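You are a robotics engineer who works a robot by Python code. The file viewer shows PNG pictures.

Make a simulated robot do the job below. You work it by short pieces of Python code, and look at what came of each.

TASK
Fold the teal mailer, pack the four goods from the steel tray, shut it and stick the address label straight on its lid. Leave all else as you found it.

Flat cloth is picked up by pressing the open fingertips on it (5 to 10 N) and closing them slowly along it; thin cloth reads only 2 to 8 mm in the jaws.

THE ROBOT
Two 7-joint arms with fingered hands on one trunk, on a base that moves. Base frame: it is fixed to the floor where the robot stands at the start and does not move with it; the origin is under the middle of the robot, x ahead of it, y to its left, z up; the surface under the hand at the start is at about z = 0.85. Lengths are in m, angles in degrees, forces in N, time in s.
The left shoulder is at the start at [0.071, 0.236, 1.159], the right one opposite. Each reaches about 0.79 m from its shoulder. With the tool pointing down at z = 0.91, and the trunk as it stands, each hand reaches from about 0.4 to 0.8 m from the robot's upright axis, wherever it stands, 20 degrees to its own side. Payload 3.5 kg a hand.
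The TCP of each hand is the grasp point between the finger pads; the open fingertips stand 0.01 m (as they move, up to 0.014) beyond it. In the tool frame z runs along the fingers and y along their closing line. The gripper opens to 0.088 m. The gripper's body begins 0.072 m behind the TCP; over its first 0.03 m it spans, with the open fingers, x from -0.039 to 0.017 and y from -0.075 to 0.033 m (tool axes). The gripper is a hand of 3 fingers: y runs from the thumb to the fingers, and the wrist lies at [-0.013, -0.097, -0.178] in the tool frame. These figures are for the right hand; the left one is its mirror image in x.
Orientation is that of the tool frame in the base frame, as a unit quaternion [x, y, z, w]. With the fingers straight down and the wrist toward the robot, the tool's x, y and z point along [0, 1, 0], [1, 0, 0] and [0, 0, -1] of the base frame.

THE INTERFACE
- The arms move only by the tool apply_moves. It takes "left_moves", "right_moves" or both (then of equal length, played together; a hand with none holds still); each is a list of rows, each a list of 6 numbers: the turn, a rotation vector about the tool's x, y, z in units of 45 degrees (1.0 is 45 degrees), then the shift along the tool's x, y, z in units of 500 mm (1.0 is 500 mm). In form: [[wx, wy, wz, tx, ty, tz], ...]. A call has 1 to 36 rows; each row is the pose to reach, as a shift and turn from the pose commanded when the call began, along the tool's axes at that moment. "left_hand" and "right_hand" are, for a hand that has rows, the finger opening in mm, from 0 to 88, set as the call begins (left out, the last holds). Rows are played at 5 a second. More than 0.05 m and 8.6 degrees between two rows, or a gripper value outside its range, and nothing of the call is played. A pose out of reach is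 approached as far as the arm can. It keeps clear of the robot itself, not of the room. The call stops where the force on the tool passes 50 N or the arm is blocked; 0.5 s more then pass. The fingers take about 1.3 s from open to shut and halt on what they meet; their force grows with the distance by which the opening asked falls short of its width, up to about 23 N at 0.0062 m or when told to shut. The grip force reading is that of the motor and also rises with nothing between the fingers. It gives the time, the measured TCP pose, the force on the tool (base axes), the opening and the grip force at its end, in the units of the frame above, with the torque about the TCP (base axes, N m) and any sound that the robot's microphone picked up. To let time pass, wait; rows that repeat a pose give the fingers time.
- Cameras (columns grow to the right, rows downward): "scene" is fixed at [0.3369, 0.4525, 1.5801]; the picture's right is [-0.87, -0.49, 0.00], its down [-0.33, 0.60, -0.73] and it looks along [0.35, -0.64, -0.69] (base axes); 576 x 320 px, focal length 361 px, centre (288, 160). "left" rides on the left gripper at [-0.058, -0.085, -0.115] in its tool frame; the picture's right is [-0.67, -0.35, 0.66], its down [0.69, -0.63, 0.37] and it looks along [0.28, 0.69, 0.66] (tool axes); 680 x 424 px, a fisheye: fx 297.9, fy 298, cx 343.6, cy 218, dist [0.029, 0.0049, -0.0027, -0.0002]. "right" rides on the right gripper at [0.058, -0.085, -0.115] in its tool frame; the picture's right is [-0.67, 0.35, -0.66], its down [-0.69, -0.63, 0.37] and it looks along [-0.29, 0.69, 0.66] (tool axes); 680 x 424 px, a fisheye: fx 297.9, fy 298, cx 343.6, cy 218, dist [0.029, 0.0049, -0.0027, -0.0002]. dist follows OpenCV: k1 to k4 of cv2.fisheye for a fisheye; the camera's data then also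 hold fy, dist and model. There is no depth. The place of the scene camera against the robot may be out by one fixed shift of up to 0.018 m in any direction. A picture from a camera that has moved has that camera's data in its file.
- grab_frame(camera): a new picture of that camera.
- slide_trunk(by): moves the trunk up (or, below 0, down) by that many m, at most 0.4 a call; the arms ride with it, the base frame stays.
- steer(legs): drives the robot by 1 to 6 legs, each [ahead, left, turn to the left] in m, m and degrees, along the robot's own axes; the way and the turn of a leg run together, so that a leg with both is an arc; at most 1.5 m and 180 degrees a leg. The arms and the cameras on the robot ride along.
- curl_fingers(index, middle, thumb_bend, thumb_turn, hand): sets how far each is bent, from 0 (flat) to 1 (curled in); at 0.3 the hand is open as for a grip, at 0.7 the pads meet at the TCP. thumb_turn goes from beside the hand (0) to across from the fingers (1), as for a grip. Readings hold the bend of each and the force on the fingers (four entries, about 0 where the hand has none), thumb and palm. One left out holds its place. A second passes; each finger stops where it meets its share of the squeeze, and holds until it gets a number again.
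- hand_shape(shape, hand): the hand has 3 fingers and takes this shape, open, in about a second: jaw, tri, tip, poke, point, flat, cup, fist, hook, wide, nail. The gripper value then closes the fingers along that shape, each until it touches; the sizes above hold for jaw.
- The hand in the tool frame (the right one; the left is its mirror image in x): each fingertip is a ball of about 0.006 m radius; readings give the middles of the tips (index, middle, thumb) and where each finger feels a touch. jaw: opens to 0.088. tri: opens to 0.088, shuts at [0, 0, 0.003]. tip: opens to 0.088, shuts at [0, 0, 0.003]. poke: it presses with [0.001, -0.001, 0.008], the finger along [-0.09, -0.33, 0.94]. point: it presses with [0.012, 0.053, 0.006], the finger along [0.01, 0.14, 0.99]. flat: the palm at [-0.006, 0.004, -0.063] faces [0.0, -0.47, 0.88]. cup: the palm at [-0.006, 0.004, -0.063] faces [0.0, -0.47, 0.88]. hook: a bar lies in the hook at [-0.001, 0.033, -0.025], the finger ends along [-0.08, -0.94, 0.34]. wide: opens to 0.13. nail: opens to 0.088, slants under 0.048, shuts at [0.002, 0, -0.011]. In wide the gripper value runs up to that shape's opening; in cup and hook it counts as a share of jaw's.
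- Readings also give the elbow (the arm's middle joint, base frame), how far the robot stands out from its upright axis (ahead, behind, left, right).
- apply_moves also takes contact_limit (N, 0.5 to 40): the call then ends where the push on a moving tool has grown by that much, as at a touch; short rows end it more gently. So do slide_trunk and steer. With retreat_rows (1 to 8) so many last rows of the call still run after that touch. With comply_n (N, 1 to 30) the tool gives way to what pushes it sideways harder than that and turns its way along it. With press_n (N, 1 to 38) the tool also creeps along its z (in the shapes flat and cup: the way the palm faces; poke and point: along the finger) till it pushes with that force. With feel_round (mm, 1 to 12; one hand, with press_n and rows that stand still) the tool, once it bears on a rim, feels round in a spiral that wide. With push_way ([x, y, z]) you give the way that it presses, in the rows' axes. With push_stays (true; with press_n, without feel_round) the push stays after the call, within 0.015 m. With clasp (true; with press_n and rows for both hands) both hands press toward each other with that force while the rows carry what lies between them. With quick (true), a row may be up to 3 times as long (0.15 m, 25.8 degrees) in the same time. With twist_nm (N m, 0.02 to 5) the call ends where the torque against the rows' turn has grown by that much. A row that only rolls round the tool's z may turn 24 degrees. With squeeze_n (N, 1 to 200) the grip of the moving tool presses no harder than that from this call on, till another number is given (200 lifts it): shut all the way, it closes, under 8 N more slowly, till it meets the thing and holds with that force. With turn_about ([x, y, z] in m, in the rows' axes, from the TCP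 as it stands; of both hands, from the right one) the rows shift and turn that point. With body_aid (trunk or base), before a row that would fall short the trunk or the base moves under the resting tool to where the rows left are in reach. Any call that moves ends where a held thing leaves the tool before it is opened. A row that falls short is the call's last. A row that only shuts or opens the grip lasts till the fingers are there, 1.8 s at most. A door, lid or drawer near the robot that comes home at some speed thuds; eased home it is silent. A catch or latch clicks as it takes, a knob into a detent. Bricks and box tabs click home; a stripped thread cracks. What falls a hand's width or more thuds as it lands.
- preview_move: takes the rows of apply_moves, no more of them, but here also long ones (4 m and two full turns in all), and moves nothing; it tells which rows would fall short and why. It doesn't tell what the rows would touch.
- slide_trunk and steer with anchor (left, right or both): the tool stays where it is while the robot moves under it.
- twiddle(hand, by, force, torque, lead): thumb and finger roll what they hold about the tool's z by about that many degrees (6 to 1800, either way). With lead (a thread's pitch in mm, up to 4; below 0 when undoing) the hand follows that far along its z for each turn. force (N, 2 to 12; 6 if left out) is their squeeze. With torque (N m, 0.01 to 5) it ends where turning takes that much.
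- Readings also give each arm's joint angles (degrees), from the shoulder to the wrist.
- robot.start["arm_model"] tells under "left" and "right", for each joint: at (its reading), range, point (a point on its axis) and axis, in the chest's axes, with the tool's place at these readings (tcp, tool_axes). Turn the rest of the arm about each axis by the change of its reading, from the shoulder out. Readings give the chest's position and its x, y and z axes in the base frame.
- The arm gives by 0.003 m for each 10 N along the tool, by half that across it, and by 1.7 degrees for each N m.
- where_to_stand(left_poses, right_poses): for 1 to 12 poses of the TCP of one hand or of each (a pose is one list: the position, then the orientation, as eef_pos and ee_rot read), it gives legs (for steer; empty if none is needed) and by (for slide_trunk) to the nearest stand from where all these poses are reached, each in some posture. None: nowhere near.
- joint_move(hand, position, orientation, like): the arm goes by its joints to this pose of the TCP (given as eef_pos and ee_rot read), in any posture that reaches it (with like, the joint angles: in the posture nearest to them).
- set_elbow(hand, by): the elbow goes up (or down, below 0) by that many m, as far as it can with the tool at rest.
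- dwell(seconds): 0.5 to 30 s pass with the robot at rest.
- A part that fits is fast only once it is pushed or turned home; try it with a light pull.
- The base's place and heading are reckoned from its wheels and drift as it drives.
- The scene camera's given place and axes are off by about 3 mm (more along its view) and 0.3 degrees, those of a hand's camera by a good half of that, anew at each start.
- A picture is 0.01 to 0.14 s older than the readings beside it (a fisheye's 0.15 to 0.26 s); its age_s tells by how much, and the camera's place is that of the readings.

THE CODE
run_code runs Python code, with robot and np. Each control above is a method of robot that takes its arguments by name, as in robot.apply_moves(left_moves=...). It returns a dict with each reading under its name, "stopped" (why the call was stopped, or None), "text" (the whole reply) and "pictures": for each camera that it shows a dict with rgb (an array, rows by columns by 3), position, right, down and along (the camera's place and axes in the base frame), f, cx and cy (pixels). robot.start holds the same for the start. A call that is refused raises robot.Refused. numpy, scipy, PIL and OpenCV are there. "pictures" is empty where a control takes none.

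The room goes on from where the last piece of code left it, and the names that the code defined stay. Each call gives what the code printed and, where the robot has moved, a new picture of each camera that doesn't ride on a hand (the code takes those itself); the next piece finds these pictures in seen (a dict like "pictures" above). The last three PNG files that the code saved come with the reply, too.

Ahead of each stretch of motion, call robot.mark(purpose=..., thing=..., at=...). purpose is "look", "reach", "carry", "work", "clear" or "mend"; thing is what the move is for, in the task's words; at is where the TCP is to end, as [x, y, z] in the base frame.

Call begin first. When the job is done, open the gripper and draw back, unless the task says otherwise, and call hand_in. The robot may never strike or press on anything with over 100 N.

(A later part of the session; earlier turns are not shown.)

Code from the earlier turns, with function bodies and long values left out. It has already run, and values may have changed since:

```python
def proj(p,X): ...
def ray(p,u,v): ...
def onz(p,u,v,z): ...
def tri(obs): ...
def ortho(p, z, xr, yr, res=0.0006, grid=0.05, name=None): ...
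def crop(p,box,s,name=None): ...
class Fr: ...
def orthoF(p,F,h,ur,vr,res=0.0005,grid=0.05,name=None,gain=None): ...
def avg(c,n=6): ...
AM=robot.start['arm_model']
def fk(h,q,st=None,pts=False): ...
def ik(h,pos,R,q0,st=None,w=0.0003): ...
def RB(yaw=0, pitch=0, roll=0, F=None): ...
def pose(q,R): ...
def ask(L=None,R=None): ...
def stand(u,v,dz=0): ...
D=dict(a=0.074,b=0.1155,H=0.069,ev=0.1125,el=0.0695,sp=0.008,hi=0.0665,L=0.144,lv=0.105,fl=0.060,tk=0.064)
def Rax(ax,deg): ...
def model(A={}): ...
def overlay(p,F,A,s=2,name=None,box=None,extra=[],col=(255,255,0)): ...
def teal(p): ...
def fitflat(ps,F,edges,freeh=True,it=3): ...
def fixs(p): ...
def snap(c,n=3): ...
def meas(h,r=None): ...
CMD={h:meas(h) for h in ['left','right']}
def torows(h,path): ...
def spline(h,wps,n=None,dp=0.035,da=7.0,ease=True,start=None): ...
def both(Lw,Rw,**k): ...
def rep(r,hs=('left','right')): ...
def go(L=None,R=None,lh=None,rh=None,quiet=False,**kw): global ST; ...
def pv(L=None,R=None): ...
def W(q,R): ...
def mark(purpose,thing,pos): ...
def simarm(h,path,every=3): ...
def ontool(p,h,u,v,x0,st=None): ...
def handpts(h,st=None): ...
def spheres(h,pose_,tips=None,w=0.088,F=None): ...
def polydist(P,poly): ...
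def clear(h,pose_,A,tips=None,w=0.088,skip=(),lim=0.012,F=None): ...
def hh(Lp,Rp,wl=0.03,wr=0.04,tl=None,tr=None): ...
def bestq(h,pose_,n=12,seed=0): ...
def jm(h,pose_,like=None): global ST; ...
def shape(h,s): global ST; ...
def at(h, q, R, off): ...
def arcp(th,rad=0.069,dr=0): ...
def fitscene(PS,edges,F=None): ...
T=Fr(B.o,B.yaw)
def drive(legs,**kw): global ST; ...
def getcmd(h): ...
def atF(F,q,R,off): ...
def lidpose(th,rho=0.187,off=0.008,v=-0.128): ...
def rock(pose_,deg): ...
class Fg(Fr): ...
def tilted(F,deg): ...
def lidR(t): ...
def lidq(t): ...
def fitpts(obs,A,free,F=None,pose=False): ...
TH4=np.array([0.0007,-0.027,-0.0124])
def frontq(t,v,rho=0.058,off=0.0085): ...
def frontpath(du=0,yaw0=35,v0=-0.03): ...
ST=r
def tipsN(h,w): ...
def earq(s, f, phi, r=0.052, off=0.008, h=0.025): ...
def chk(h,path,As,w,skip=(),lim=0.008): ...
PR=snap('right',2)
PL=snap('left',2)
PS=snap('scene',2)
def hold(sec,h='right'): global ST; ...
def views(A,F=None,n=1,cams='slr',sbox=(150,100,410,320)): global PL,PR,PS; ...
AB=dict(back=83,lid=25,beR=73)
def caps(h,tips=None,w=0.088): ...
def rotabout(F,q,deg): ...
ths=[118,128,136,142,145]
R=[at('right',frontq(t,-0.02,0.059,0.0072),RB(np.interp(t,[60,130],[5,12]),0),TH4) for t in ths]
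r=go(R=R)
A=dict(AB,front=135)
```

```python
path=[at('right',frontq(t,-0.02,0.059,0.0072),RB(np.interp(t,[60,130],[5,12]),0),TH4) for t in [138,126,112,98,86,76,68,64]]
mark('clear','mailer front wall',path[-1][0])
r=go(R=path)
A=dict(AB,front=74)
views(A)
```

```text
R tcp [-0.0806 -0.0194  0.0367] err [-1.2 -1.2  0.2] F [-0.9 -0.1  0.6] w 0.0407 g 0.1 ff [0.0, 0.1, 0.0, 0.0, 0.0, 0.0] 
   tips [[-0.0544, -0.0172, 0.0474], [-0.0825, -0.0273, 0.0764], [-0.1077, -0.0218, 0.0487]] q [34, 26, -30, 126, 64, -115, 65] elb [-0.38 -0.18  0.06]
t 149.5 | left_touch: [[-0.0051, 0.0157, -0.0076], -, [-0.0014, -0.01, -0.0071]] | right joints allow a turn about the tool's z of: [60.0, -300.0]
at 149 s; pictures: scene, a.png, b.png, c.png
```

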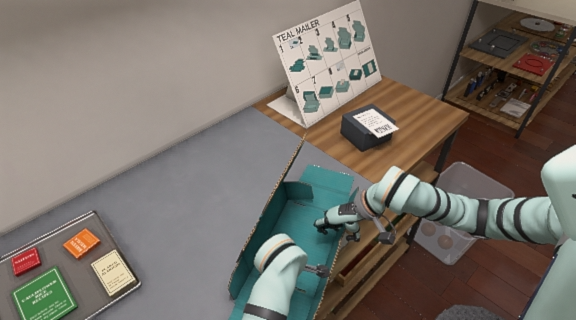

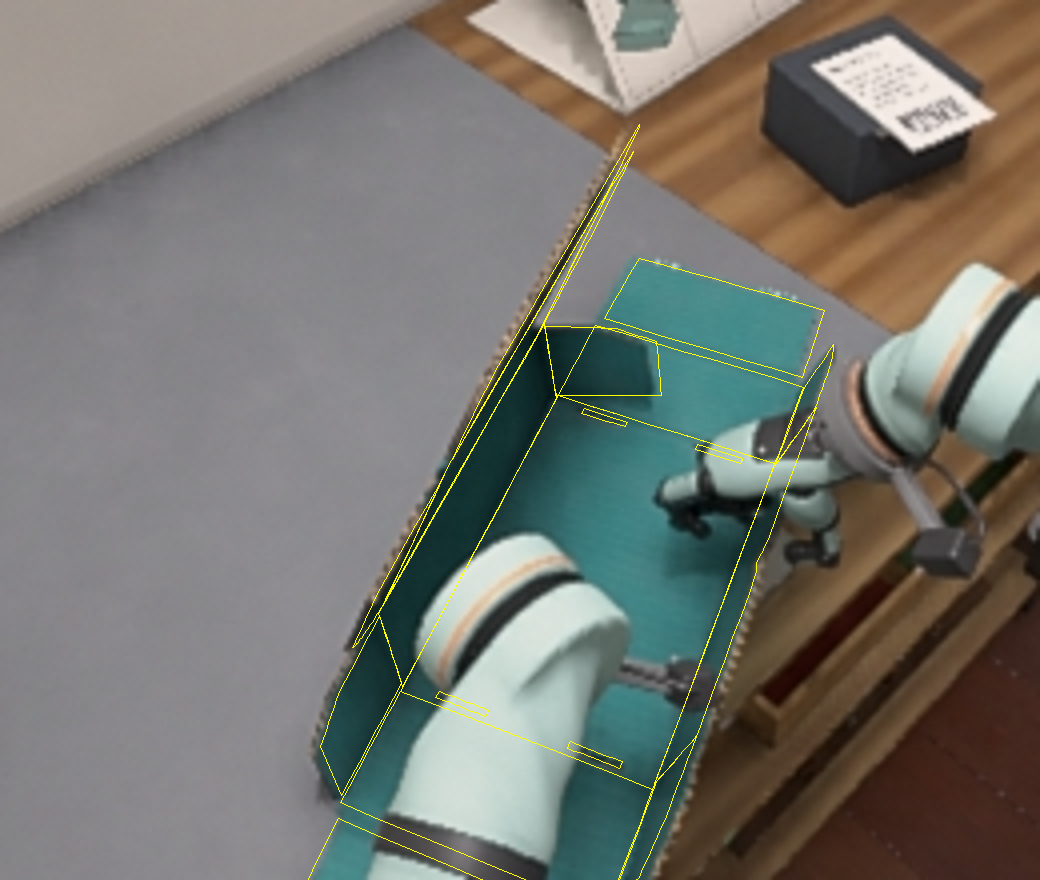

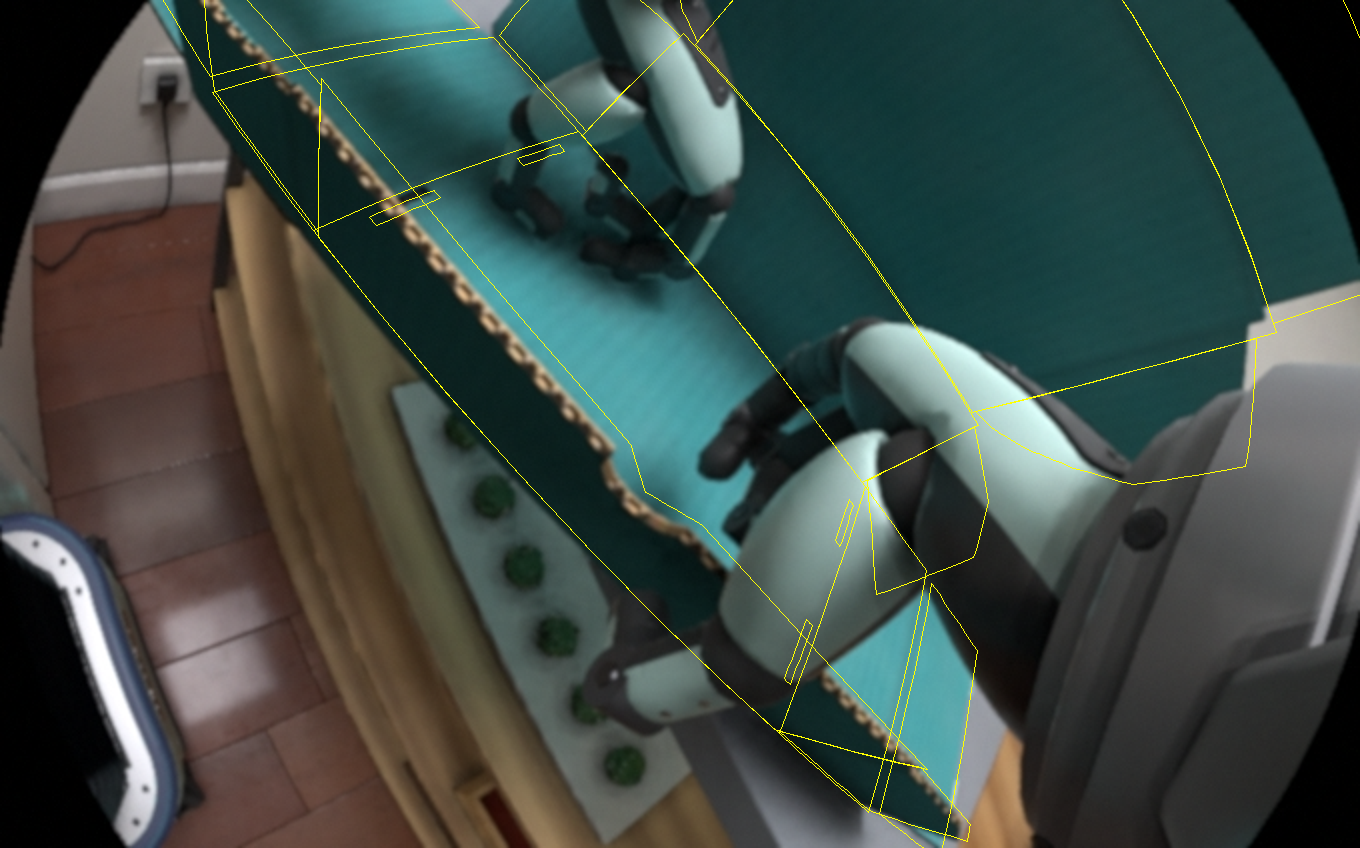

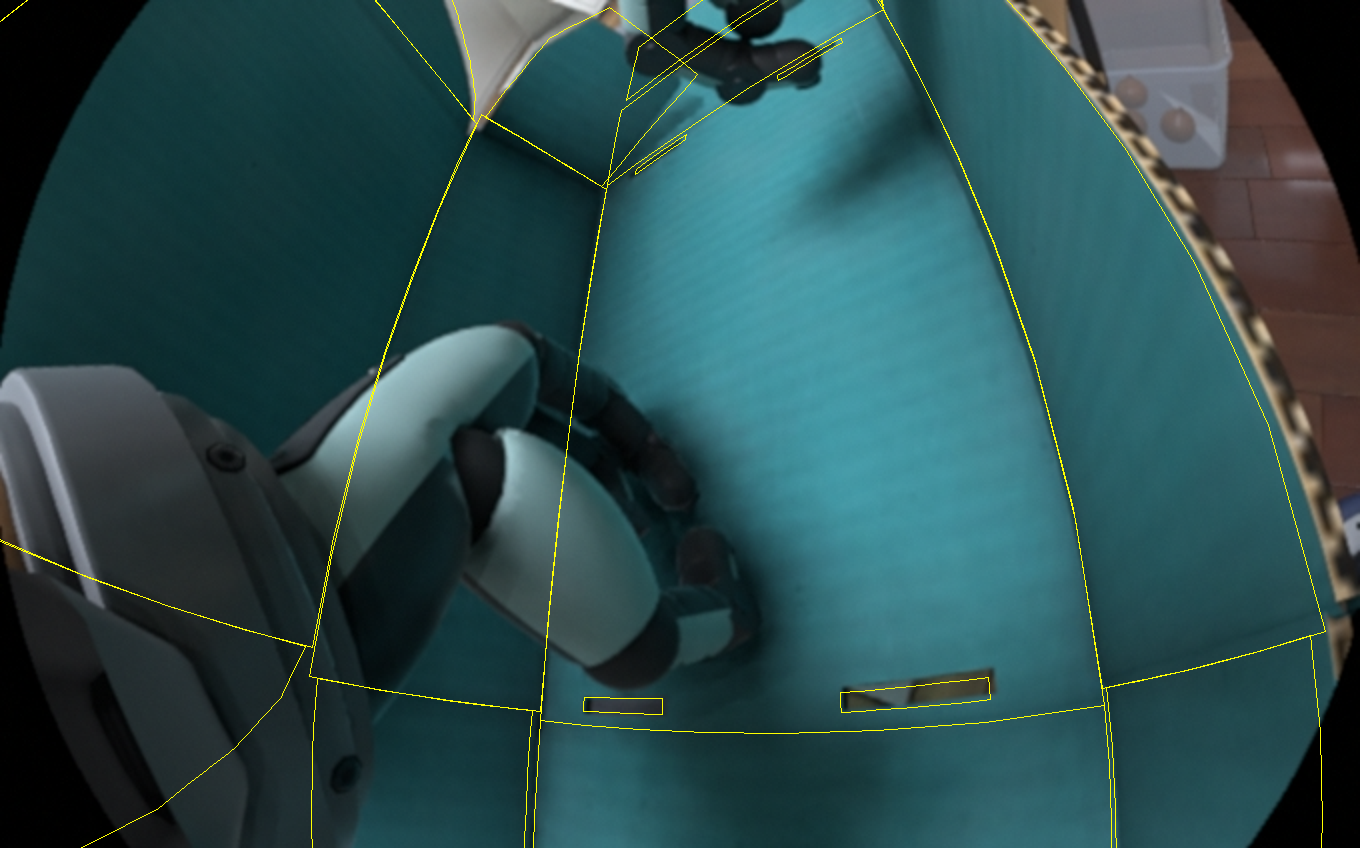

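```python
obs=[(PR,'front',4,606/2,452/2),(PR,'front',2,692/2,532/2),
(PL,'slotL0',0,993/2,668/2),(PL,'slotL0',2,843/2,707/2),(PL,'slotL1',3,586/2,699/2),(PL,'slotL1',1,663/2,715/2),(PL,'front',5,1340/2,612/2),
(PS,'iR',2,150+633/4,100+259/4),(PS,'iR',1,150+823/4,100+311/4),(PS,'beL',1,150+338/4,100+800/4)]
A2,F2=fitpts(obs,dict(AB,front=72),['front'],pose=True)
print(T.l(F2.o),F2.yaw-T.yaw)
for c in caps('right',None,0.088): print(c[0],np.round(c[1],3),np.round(c[2],3),c[3])
```

```text
{'front': np.float64(71.5), 'du': np.float64(0.6), 'dv': np.float64(0.6), 'dyaw': np.float64(0.4)} res mm [3. 0. 1. 0. 1. 2. 0. 2. 1. 0. 0. 1. 2. 1. 2. 1. 1. 1. 2. 1.]
[-0.14700696 -0.00865446  0.        ] 23.590959015631064
f0a [ 0.01   0.024 -0.07 ] [ 0.008  0.044 -0.043] 0.009
f0b [ 0.008  0.044 -0.043] [ 0.006  0.05  -0.018] 0.008
f0tip [ 0.006  0.05  -0.018] [0.005 0.05  0.003] 0.0062
f1a [-0.012  0.026 -0.072] [-0.011  0.044 -0.043] 0.009
f1b [-0.011  0.044 -0.043] [-0.01   0.05  -0.018] 0.008
f1tip [-0.01   0.05  -0.018] [-0.009  0.05   0.003] 0.0062
tha [ 0.    -0.018 -0.078] [ 0.    -0.03  -0.049] 0.014
thb [ 0.    -0.033 -0.042] [ 0.    -0.044 -0.014] 0.009
thtip [ 0.    -0.044 -0.014] [ 0.    -0.05   0.002] 0.0062
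palm [-0.003  0.012 -0.08 ] [-0.01  -0.035 -0.108] 0.02
flange [-0.013 -0.052 -0.122] [-0.013 -0.07  -0.14 ] 0.042
wrist [-0.013 -0.097 -0.178] [-0.013 -0.1   -0.18 ] 0.062
cam [ 0.061 -0.092 -0.122] [ 0.065 -0.1   -0.13 ] 0.023
at 149 s; pictures: none, as the robot has not moved
```

```python
B=F2
AB=dict(back=83,lid=25,beR=73,front=71.5)
FM=np.array([-0.002,0.0495,0.0025]); TJ=np.array([0,-0.05,0.001])
def earp(s,f,thw,phi,r,rho,off):
    # point off the ear's outer face, wall at angle thw
    if f<0:
        Rw=Rax('y',thw); o=np.array([-D['a'],0,0])+Rw@[0,s*D['ev'],0]
        return o+Rw@Rax('x',s*phi)@np.array([-rho,s*r,-off])
    Rw=Rax('y',-thw); o=np.array([D['a'],0,0])+Rw@[0,s*D['ev'],0]
    return o+Rw@Rax('x',s*phi)@np.array([rho,s*r,-off])
def chkj(h,path,As,w=0.088,skip=(),lim=0.006,F=None):
    for i,ps_ in enumerate(path):
        A_=As[i] if isinstance(As,list) else As
        c=clear(h,ps_,A_,w=w[i] if isinstance(w,list) else w,skip=skip,lim=lim,F=F)
        if c: print(h,i,c)
def earpath(h,s,f,thw,phis,yaws,r=0.047,hh_=0.028,pitch=0,roll=0,fm=None):
    out=[]
    fm=FM*[1 if h=='right' else -1,1,1] if fm is None else fm
    for ph,yw in zip(phis,yaws):
        R=RB(yw,pitch,roll); n=B.R@(earp(s,f,thw,ph,r,0.02,1)-earp(s,f,thw,ph,r,0.02,0))
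        off=0.0085+0.007*abs(n@R[:,0])
        # height along the wall so that the tip is at hh_
        z0=earp(s,f,thw,ph,r,0,off)[2]; rho=(hh_-z0)/np.sin(np.radians(thw))
        out.append(at(h,earp(s,f,thw,ph,r,rho,off),R,fm))
    return out
phis=[-15,5,25,45,65,85,105,120,135,145,152]; yaws=np.interp(phis,[-15,90,152],[50,70,75])
ep=earpath('right',-1,-1,72,phis,yaws)
for p_,ph in zip(ep,phis): print(ph,B.l(p_[0]+p_[1]@FM).round(3))
app=spline('right',[at('right',(-0.05,-0.06,0.078),RB(15,2),FM),at('right',(-0.108,-0.135,0.082),RB(38,0),FM),at('right',(-0.118,-0.158,0.05),RB(47,0),FM),ep[0]])
print(len(app)); chkj('right',app,AB)
chkj('right',ep,[dict(AB,feR=max(p,0)) for p in phis])
Lp=meas('left')
print([hh(Lp,p_,tl=np.array(ST['left_fingertips']),wr=0.088) for p_ in (app+ep)[::3]])
simarm('right',app+ep,4); r=pv(R=app+ep)
```

```text
-15 [-0.111 -0.154  0.028]
5 [-0.093 -0.16   0.028]
25 [-0.074 -0.16   0.028]
45 [-0.056 -0.153  0.028]
65 [-0.042 -0.14   0.028]
85 [-0.035 -0.127  0.028]
105 [-0.032 -0.112  0.028]
120 [-0.033 -0.101  0.028]
135 [-0.037 -0.089  0.028]
145 [-0.042 -0.083  0.028]
152 [-0.046 -0.078  0.028]
10
right 9 {'feR/f1b': 4}
right 0 {'feR/f1b': 4}
right 1 {'feR/f0b': 3, 'feR/f0tip': 6, 'feR/f1b': -8, 'feR/f1tip': -5}
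right 2 {'feR/f0a': 3, 'feR/f0b': 1, 'feR/f0tip': 3, 'feR/f1a': 3, 'feR/f1b': -8, 'feR/f1tip': -5}
right 3 {'feR/f0a': 0, 'feR/f0b': -1, 'feR/f0tip': 1, 'feR/f1a': 0, 'feR/f1b': -5, 'feR/f1tip': -3}
right 4 {'feR/f0a': -1, 'feR/f0b': -3, 'feR/f0tip': -1, 'feR/f1a': 0, 'feR/f1b': -3, 'feR/f1tip': -1}
right 5 {'feR/f0a': 2, 'feR/f0b': -1, 'feR/f0tip': 0, 'feR/f1b': 3, 'feR/f1tip': 5}
right 6 {'feR/f0b': 1, 'feR/f0tip': 2}
right 7 {'feR/f0b': 2, 'feR/f0tip': 2}
right 8 {'feR/f0b': 4, 'feR/f0tip': 2}
right 9 {'feR/f0b': 4, 'feR/f0tip': 2}
right 10 {'feR/f0b': 5, 'feR/f0tip': 2}
[(64, 'f0a', 'f0b'), (125, 'f0a', 'f0tip'), (200, 'f0a', 'f0b'), (213, 'f0a', 'f0b'), (199, 'f0a', 'f0b'), (154, 'f0a', 'f0b'), (120, 'f0a', 'f1b')]
0 [  35.   29.  -27.  126.   69. -114.   61.] 0.0 0.0 elbow [-0.38 -0.19  0.07] wrist [-0.18 -0.06  0.23]
4 [  29.   42.   -8.  125.   96. -108.   31.] 0.0 0.0 elbow [-0.44 -0.24  0.1 ] wrist [-0.21 -0.17  0.26]
8 [  25.   44.    1.  109.  115. -114.   -4.] 0.0 0.0 elbow [-0.46 -0.24  0.1 ] wrist [-0.21 -0.27  0.23]
12 [  35.   39.   -4.   93.  116. -119.  -16.] 0.0 0.0 elbow [-0.41 -0.23  0.11] wrist [-0.14 -0.29  0.21]
16 [  46.   32.  -11.   80.  118. -124.  -22.] 0.0 0.0 elbow [-0.34 -0.21  0.12] wrist [-0.07 -0.25  0.21]
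20 [  45.   31.  -13.   86.  119. -124.  -20.] 0.0 0.0 elbow [-0.34 -0.21  0.11] wrist [-0.07 -0.22  0.21]
preview: every row is in reach
right fingertips at the last pose, as now bent (base frame): [[0.509, -0.082, 0.893], [0.513, -0.111, 0.922], [0.501, -0.134, 0.894]]
at 149 s; pictures: scene
```

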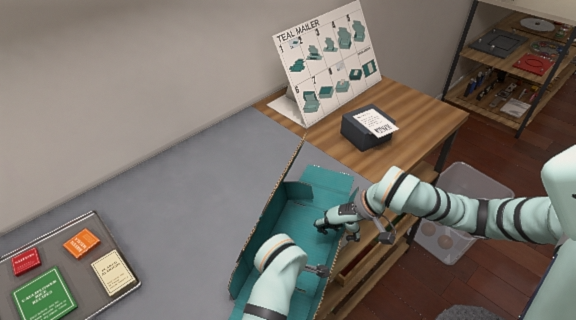

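```python
print(AM['right']['range'])
mark('reach','mailer front right ear',ep[0][0])
shape('right','jaw')
r=go(R=app,quiet=True)
mark('work','mailer front right ear',ep[-1][0])
r=go(R=ep[1:])
views(dict(AB,feR=152))
```

```text
[[-66.0, 170.0], [-23.0, 147.0], [-147.0, 147.0], [2.0, 144.0], [-164.0, 164.0], [-164.0, 164.0], [-172.0, 172.0]]
jaw [[0.005, 0.0494, 0.0026], [-0.0092, 0.0457, 0.0041], [0.0014, -0.0489, 0.0013]] [0.31, 0.34, 0.37, 0.98] 0.079
R tcp [-0.0613 -0.1263  0.0312] err [-0.6 -0.9  0.7] F [ 0.5 -1.   0.8] w 0.0807 g 0.1 ff [0.7, 0.0, 0.0, 0.0, 0.1, 0.0] 
   tips [[-0.0523, -0.0761, 0.0291], [-0.0383, -0.081, 0.0282], [-0.0742, -0.1737, 0.0304]] q [45, 32, -14, 88, 120, -123, -20] elb [-0.34 -0.21  0.11]
t 155.4 | left_touch: [[-0.0054, 0.0146, -0.0069], -, [-0.0015, -0.01, -0.007]] | right_touch: [[0.0076, 0.0565, 0.0048], -, -] | right joints allow a turn about the tool's z of: [160.0, -200.0]
at 156 s; pictures: scene, a.png, b.png, c.png
```

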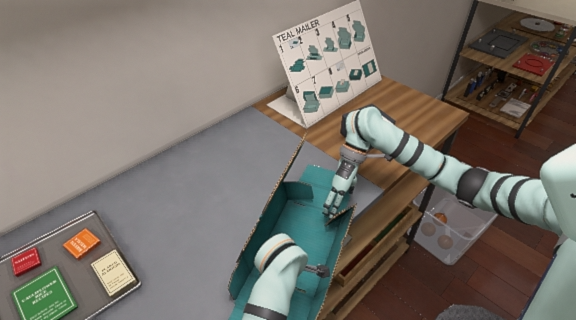

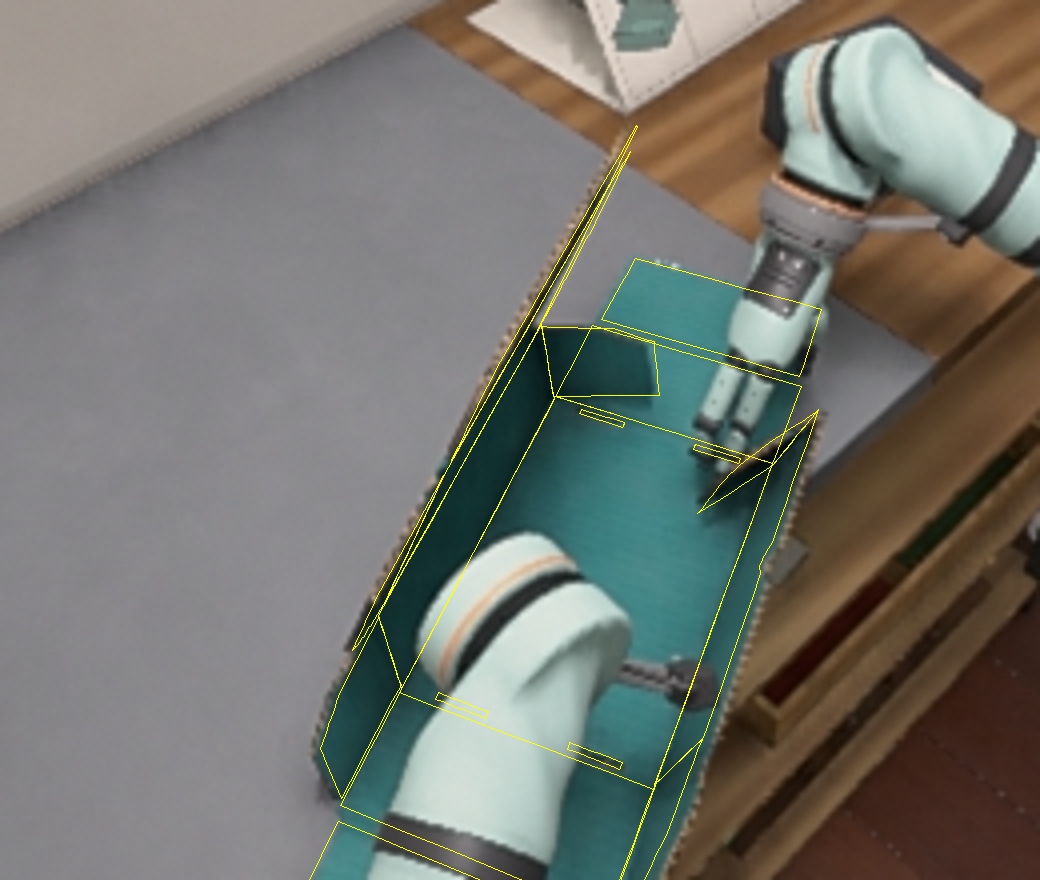

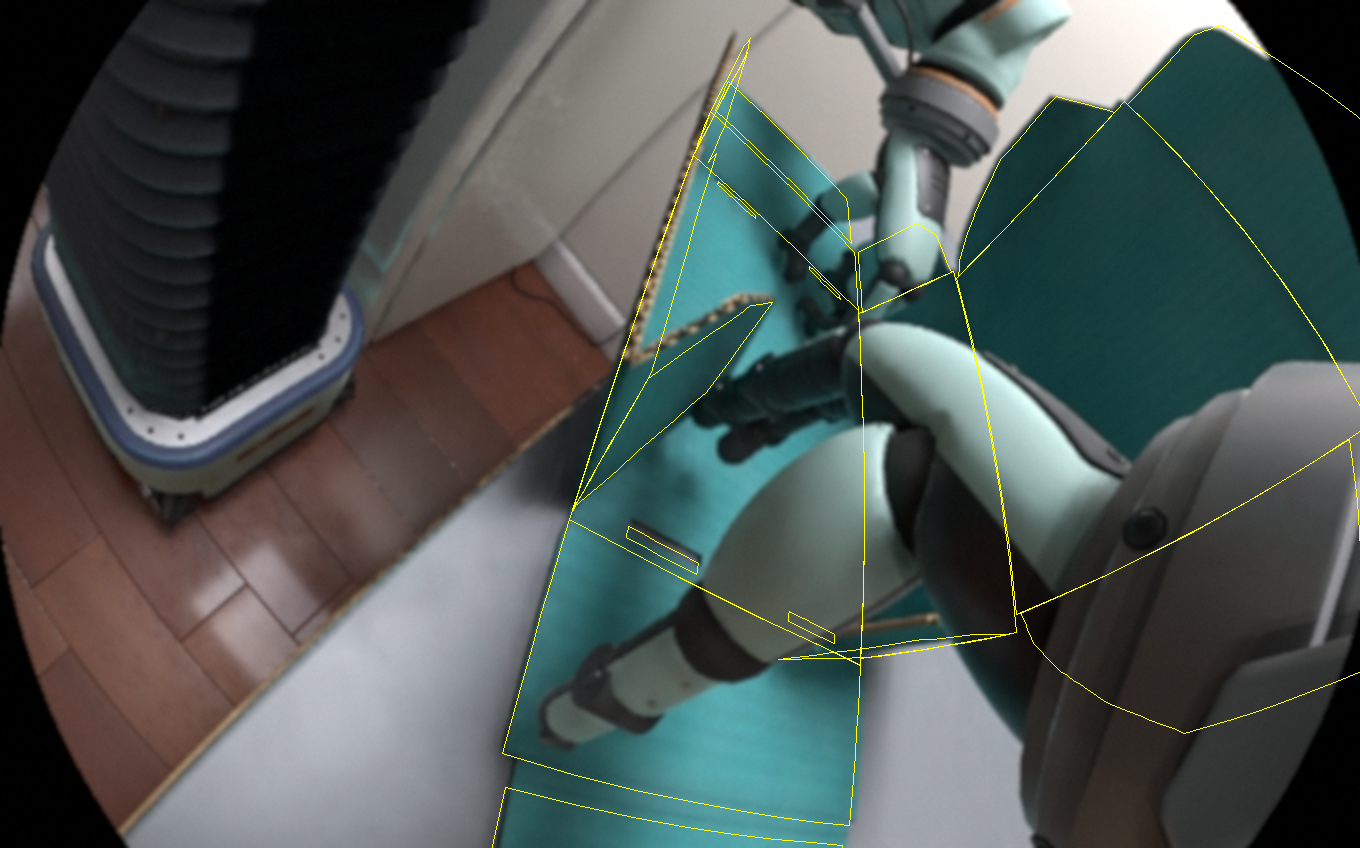

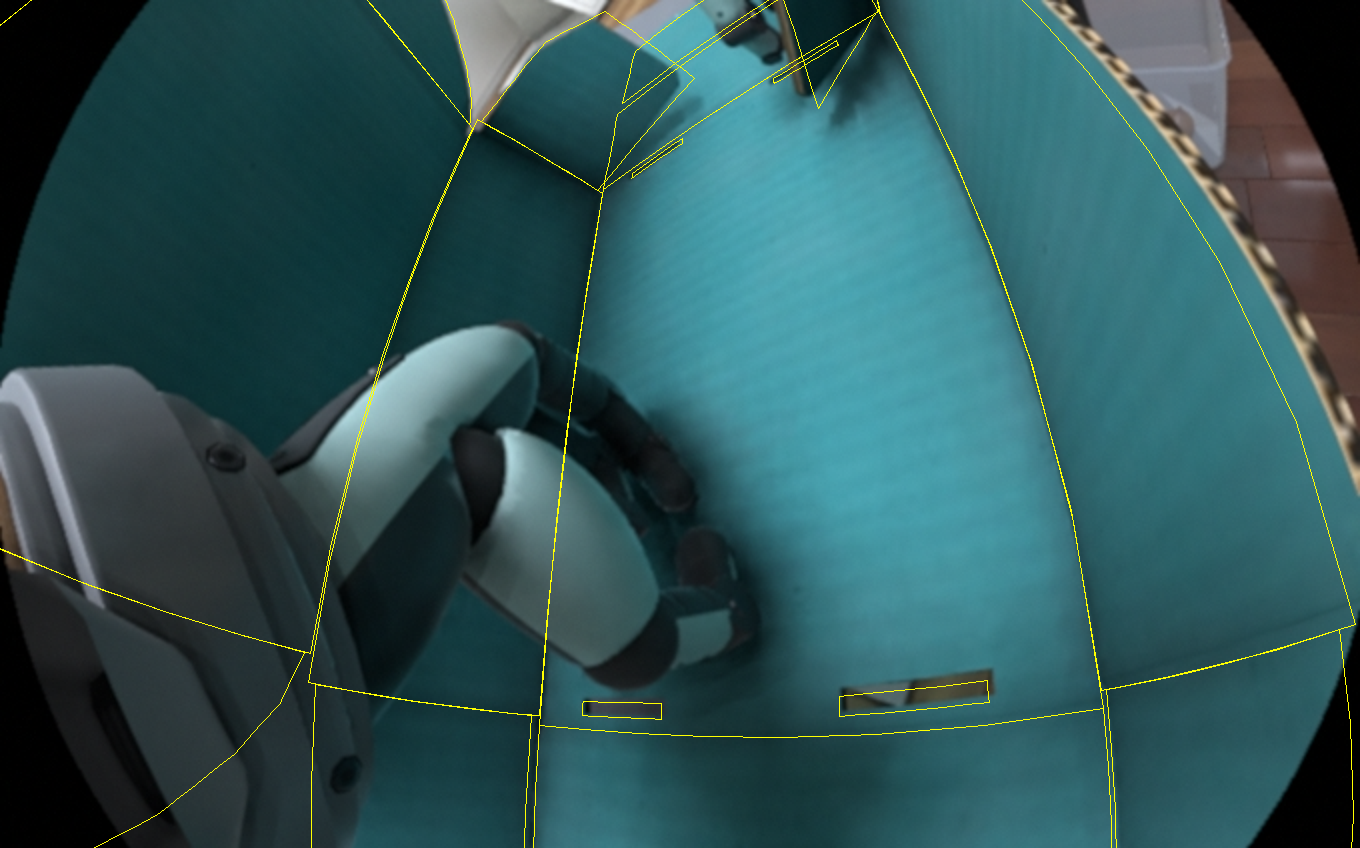

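```python
getcmd('left')
pl,Rl=CMD['left']
tipsL=meas('left')[0]+np.array(ST['left_fingertips'])@meas('left')[1].T
piv=B.l((tipsL[0]+tipsL[2])/2); piv[2]=0; print('pivot',piv, T.l(B.w(piv)))
n=9
Lp=[];Rp=[]
B0=B
e_end=earpath('right',-1,-1,67,[150],[75],r=0.034,hh_=0.02)[0]
print(B.l(e_end[0]+e_end[1]@FM))
cw=B.w(piv)
def turn(pose_,c,deg):
    Rz=Rax('z',deg); return (c+Rz@(pose_[0]-c),Rz@pose_[1])
from scipy.spatial.transform import Slerp
for i in range(n):
    s=(i+1)/n; s=0.6*s+0.4*(3*s*s-2*s**3)
    k=min(1,(i+1)/2)
    base=(CMD['right'][0]*(1-k)+e_end[0]*k,e_end[1])
    Rp.append(turn(base,cw,-24.0*s))
    Lp.append(turn((pl+[0,0,0.003],Rl),cw,-38*s))
simarm('left',Lp,4); simarm('right',Rp,4); r=pv(L=Lp,R=Rp)
Fn=rotabout(B,piv,-23.6); print(T.l(Fn.o),Fn.yaw-T.yaw)
print(clear('left',Lp[-1],AB,tips=np.array(ST['left_fingertips']),F=Fn,lim=0.02))
```

```text
left cmd-meas [-0.3 -0.5 -7. ]
pivot [0.01014864 0.06709021 0.        ] [-0.16455628  0.05689027  0.        ]
[-0.05010107 -0.09045313  0.02      ]
0 [ 45.  30. -42. 106.  63. -88.  46.] 0.0 0.0 elbow [-0.07  0.43  0.1 ] wrist [-0.02  0.16  0.17]
4 [ 47.  32. -41. 101.  76. -82.  21.] 0.0 0.0 elbow [-0.06  0.44  0.11] wrist [0.01 0.16 0.17]
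8 [ 50.  32. -41.  94.  90. -83.   1.] 0.0 0.0 elbow [-0.05  0.43  0.12] wrist [0.04 0.16 0.17]
0 [  43.   33.  -14.   89.  119. -122.  -19.] 0.0 0.0 elbow [-0.36 -0.21  0.11] wrist [-0.09 -0.23  0.2 ]
4 [  32.   35.  -11.  106.  111. -116.   -8.] 0.0 0.0 elbow [-0.41 -0.22  0.08] wrist [-0.15 -0.21  0.2 ]
8 [  25.   34.  -10.  119.  103. -112.    4.] 0.0 0.0 elbow [-0.44 -0.21  0.07] wrist [-0.19 -0.17  0.2 ]
preview: every row is in reach
left fingertips at the last pose, as now bent (base frame): [[0.55, 0.082, 0.855], [0.56, 0.095, 0.884], [0.551, 0.104, 0.856]]
right fingertips at the last pose, as now bent (base frame): [[0.443, -0.036, 0.872], [0.455, -0.045, 0.871], [0.394, -0.125, 0.873]]
[-0.17471551 -0.01019834  0.        ] -0.009040984368937188
{'base/f1b': 18, 'base/f1tip': 20, 'base/thb': 2, 'base/thtip': -3, 'base/f0a': 20, 'base/f0b': 1, 'base/f0tip': -4, 'lid/flange': 13, 'lid/wrist': 12, 'tuck/wrist': 19, 'flL/flange': 10, 'flL/wrist': -15, 'sL/thb': 14, 'sL/thtip': 17}
at 156 s; pictures: scene
```

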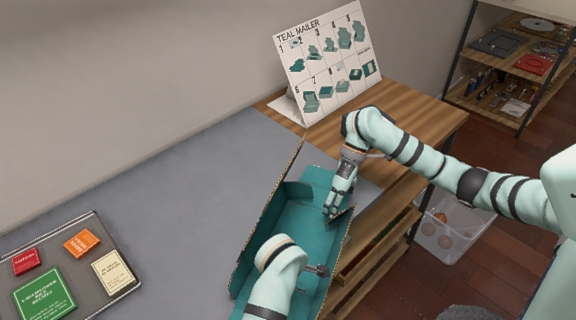

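```python
mark('work','mailer blank',Rp[-1][0])
r=go(L=Lp,R=Rp)
views(dict(AB,feR=150,front=67),F=Fn)
```

```text
L tcp [ 0.0108  0.0673 -0.005 ] err [-1.4  1.   4.5] F [-2.7  1.1 11.5] w 0.0137 g 0.8 ff [6.5, 0.0, 0.0, 0.1, 3.9, 0.1] 
   tips [[0.0062, 0.0582, 0.0084], [0.0179, 0.0697, 0.0351], [0.0116, 0.0795, 0.0073]] q [51, 33, -42, 96, 90, -82, 2] elb [-0.05  0.43  0.13]
R tcp [-0.1425 -0.0901  0.023 ] err [-0.8 -0.5  0.5] F [ 1.5 -1.4  1.5] w 0.0864 g 0.1 ff [2.2, 0.1, 0.1, 0.0, 0.1, 0.0] 
   tips [[-0.1156, -0.0495, 0.0204], [-0.1028, -0.0583, 0.0201], [-0.1738, -0.1279, 0.0222]] q [25, 36, -10, 120, 103, -110, 5] elb [-0.45 -0.21  0.07]
t 158.4 | left_touch: [[-0.005, 0.0118, -0.0073], -, [-0.0004, -0.0097, -0.0069]] | right_touch: [[0.0079, 0.0477, 0.0046], -, -] | left joints allow a turn about the tool's z of: [230.0, -120.0] | right joints allow a turn about the tool's z of: [120.0, -240.0]
at 158 s; pictures: scene, a.png, b.png, c.png
```

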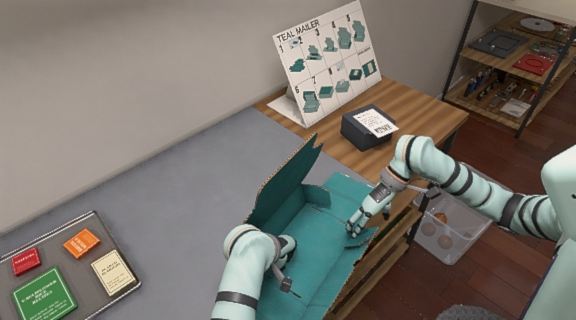

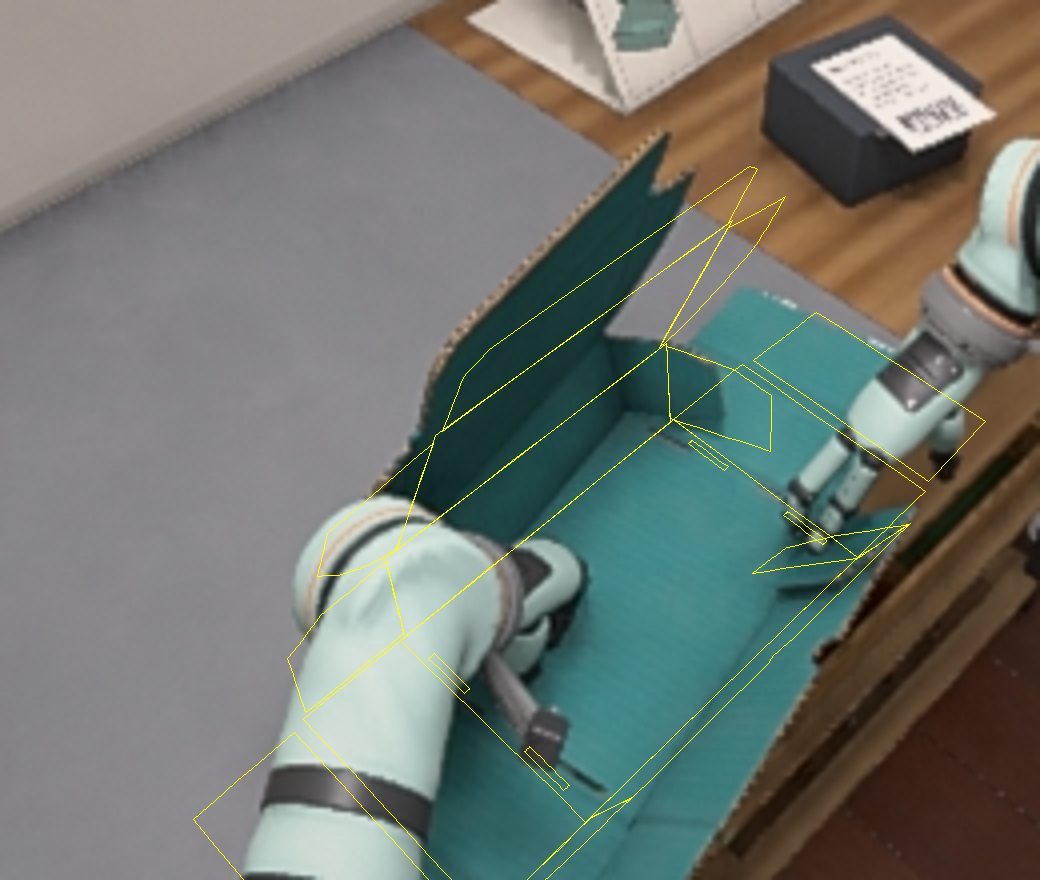

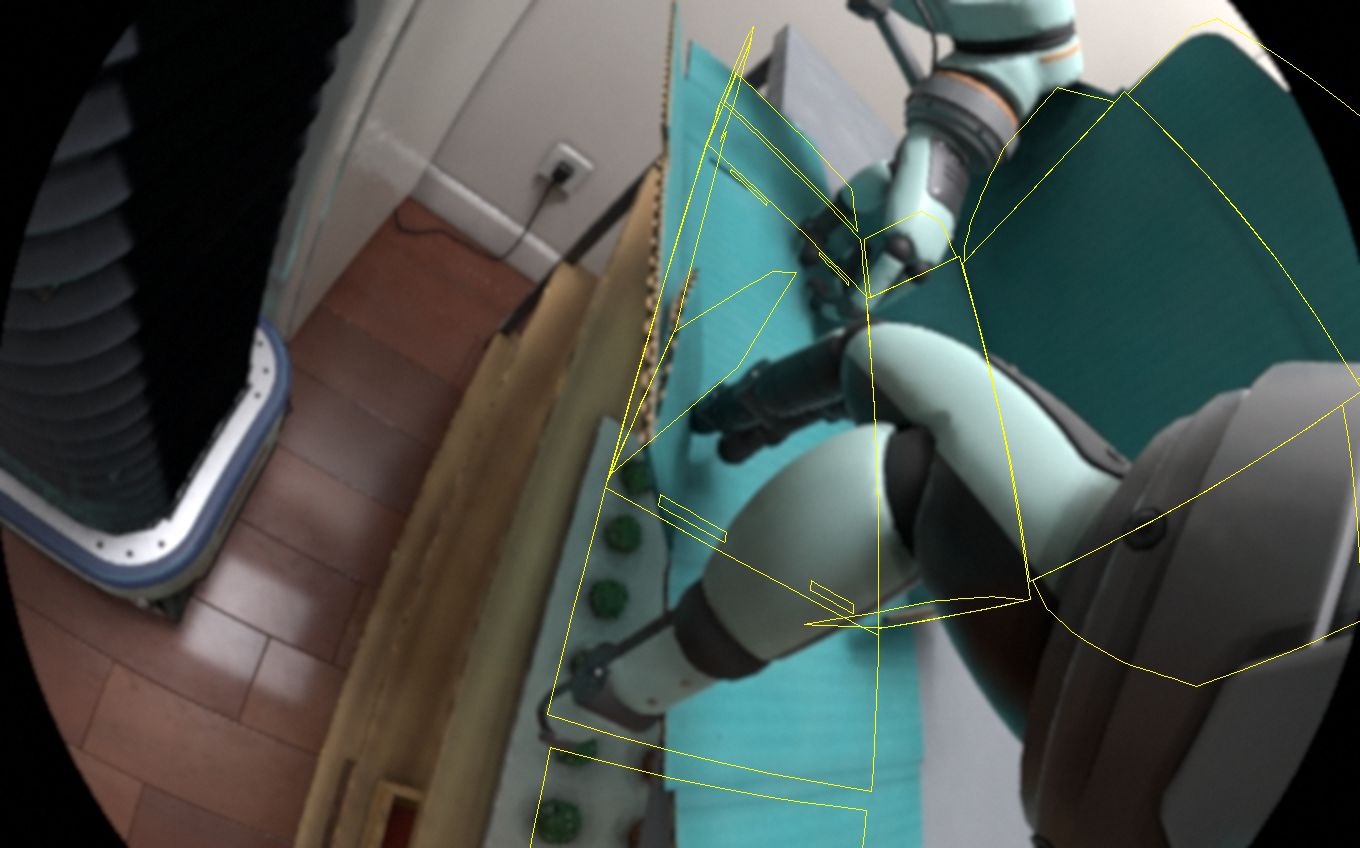

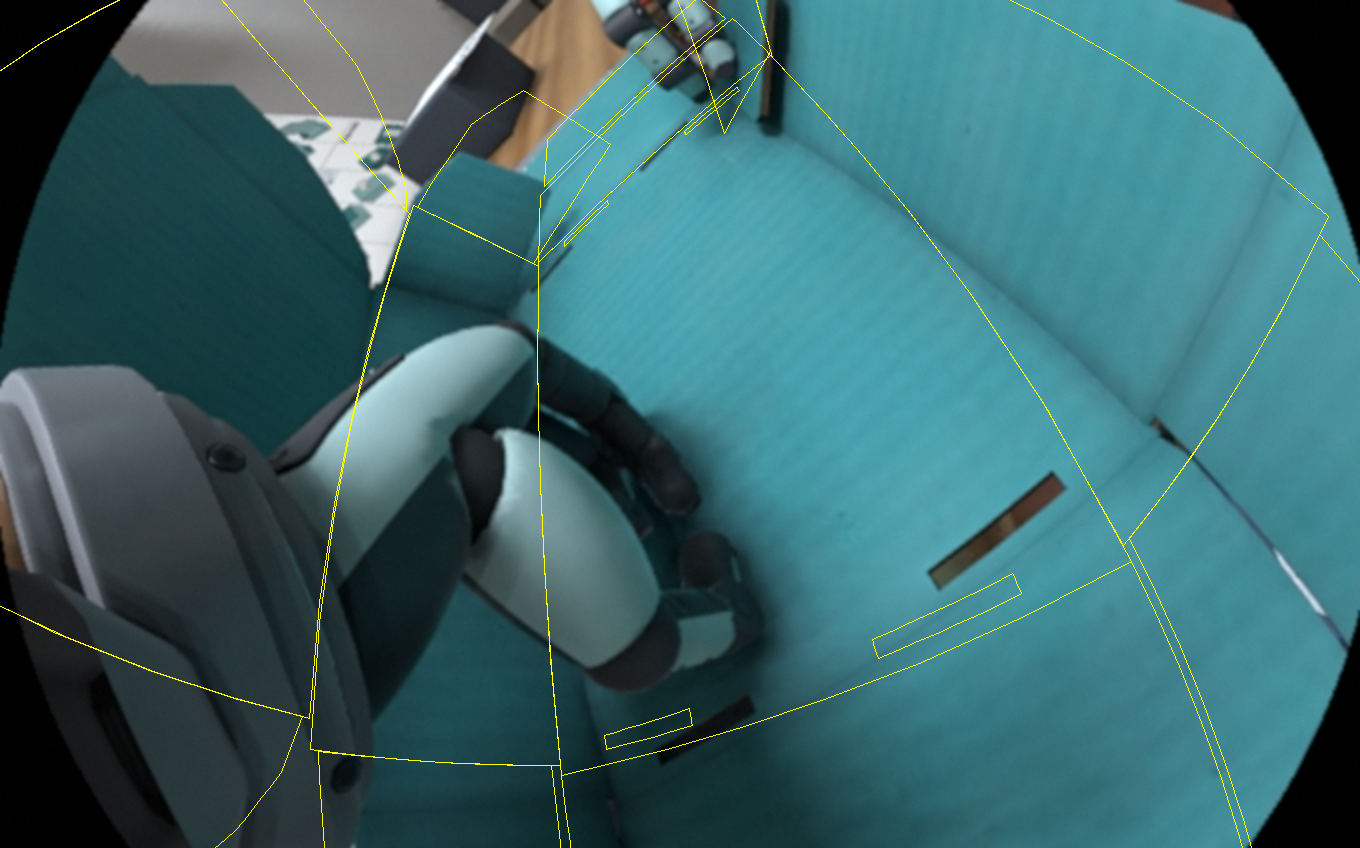

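```python
obs=[(PL,'slotL0',0,1052/2,472/2),(PL,'slotL0',1,1066/2,489/2),(PL,'slotL0',2,940/2,590/2),(PL,'slotL0',3,927/2,573/2),(PL,'slotL1',0,751/2,697/2),
(PL,'slotR0',2,640/2,171/2),(PL,'slotR1',0,572/2,246/2),
(PS,'iR',2,150+742/4,100+288/4),(PS,'back',3-3,150+624/4,100+410/4),(PS,'back',1,150+606/4,100+333/4),(PS,'front',1,150+912/4,100+508/4),(PS,'front',2,150+828/4,100+640/4),
(PS,'flR',5,150+692/4,100+172/4),(PR,'sR',1,667/2,790/2),(PR,'iR',2-2,668/2,800/2)][:-1]
A2,F2=fitpts(obs,dict(AB,front=45),['front','back','lid'],F=rotabout(B0,piv,-13),pose=True)
print(T.l(F2.o),F2.yaw-T.yaw)
views(dict(A2,feR=170),F=F2)
```

```text
{'front': np.float64(47.1), 'back': np.float64(75.1), 'lid': np.float64(27.6), 'du': np.float64(-7.2), 'dv': np.float64(2.0), 'dyaw': np.float64(0.5)} res mm [0. 1. 0. 1. 0. 1. 1. 1. 1. 1. 0. 1. 0. 1. 1. 1. 1. 3. 1. 0. 2. 1. 4. 2.
 1. 5. 0. 1.]
[-0.16967982 -0.01027948  0.        ] 11.096142372739155
at 158 s; pictures: a.png, b.png, c.png
```

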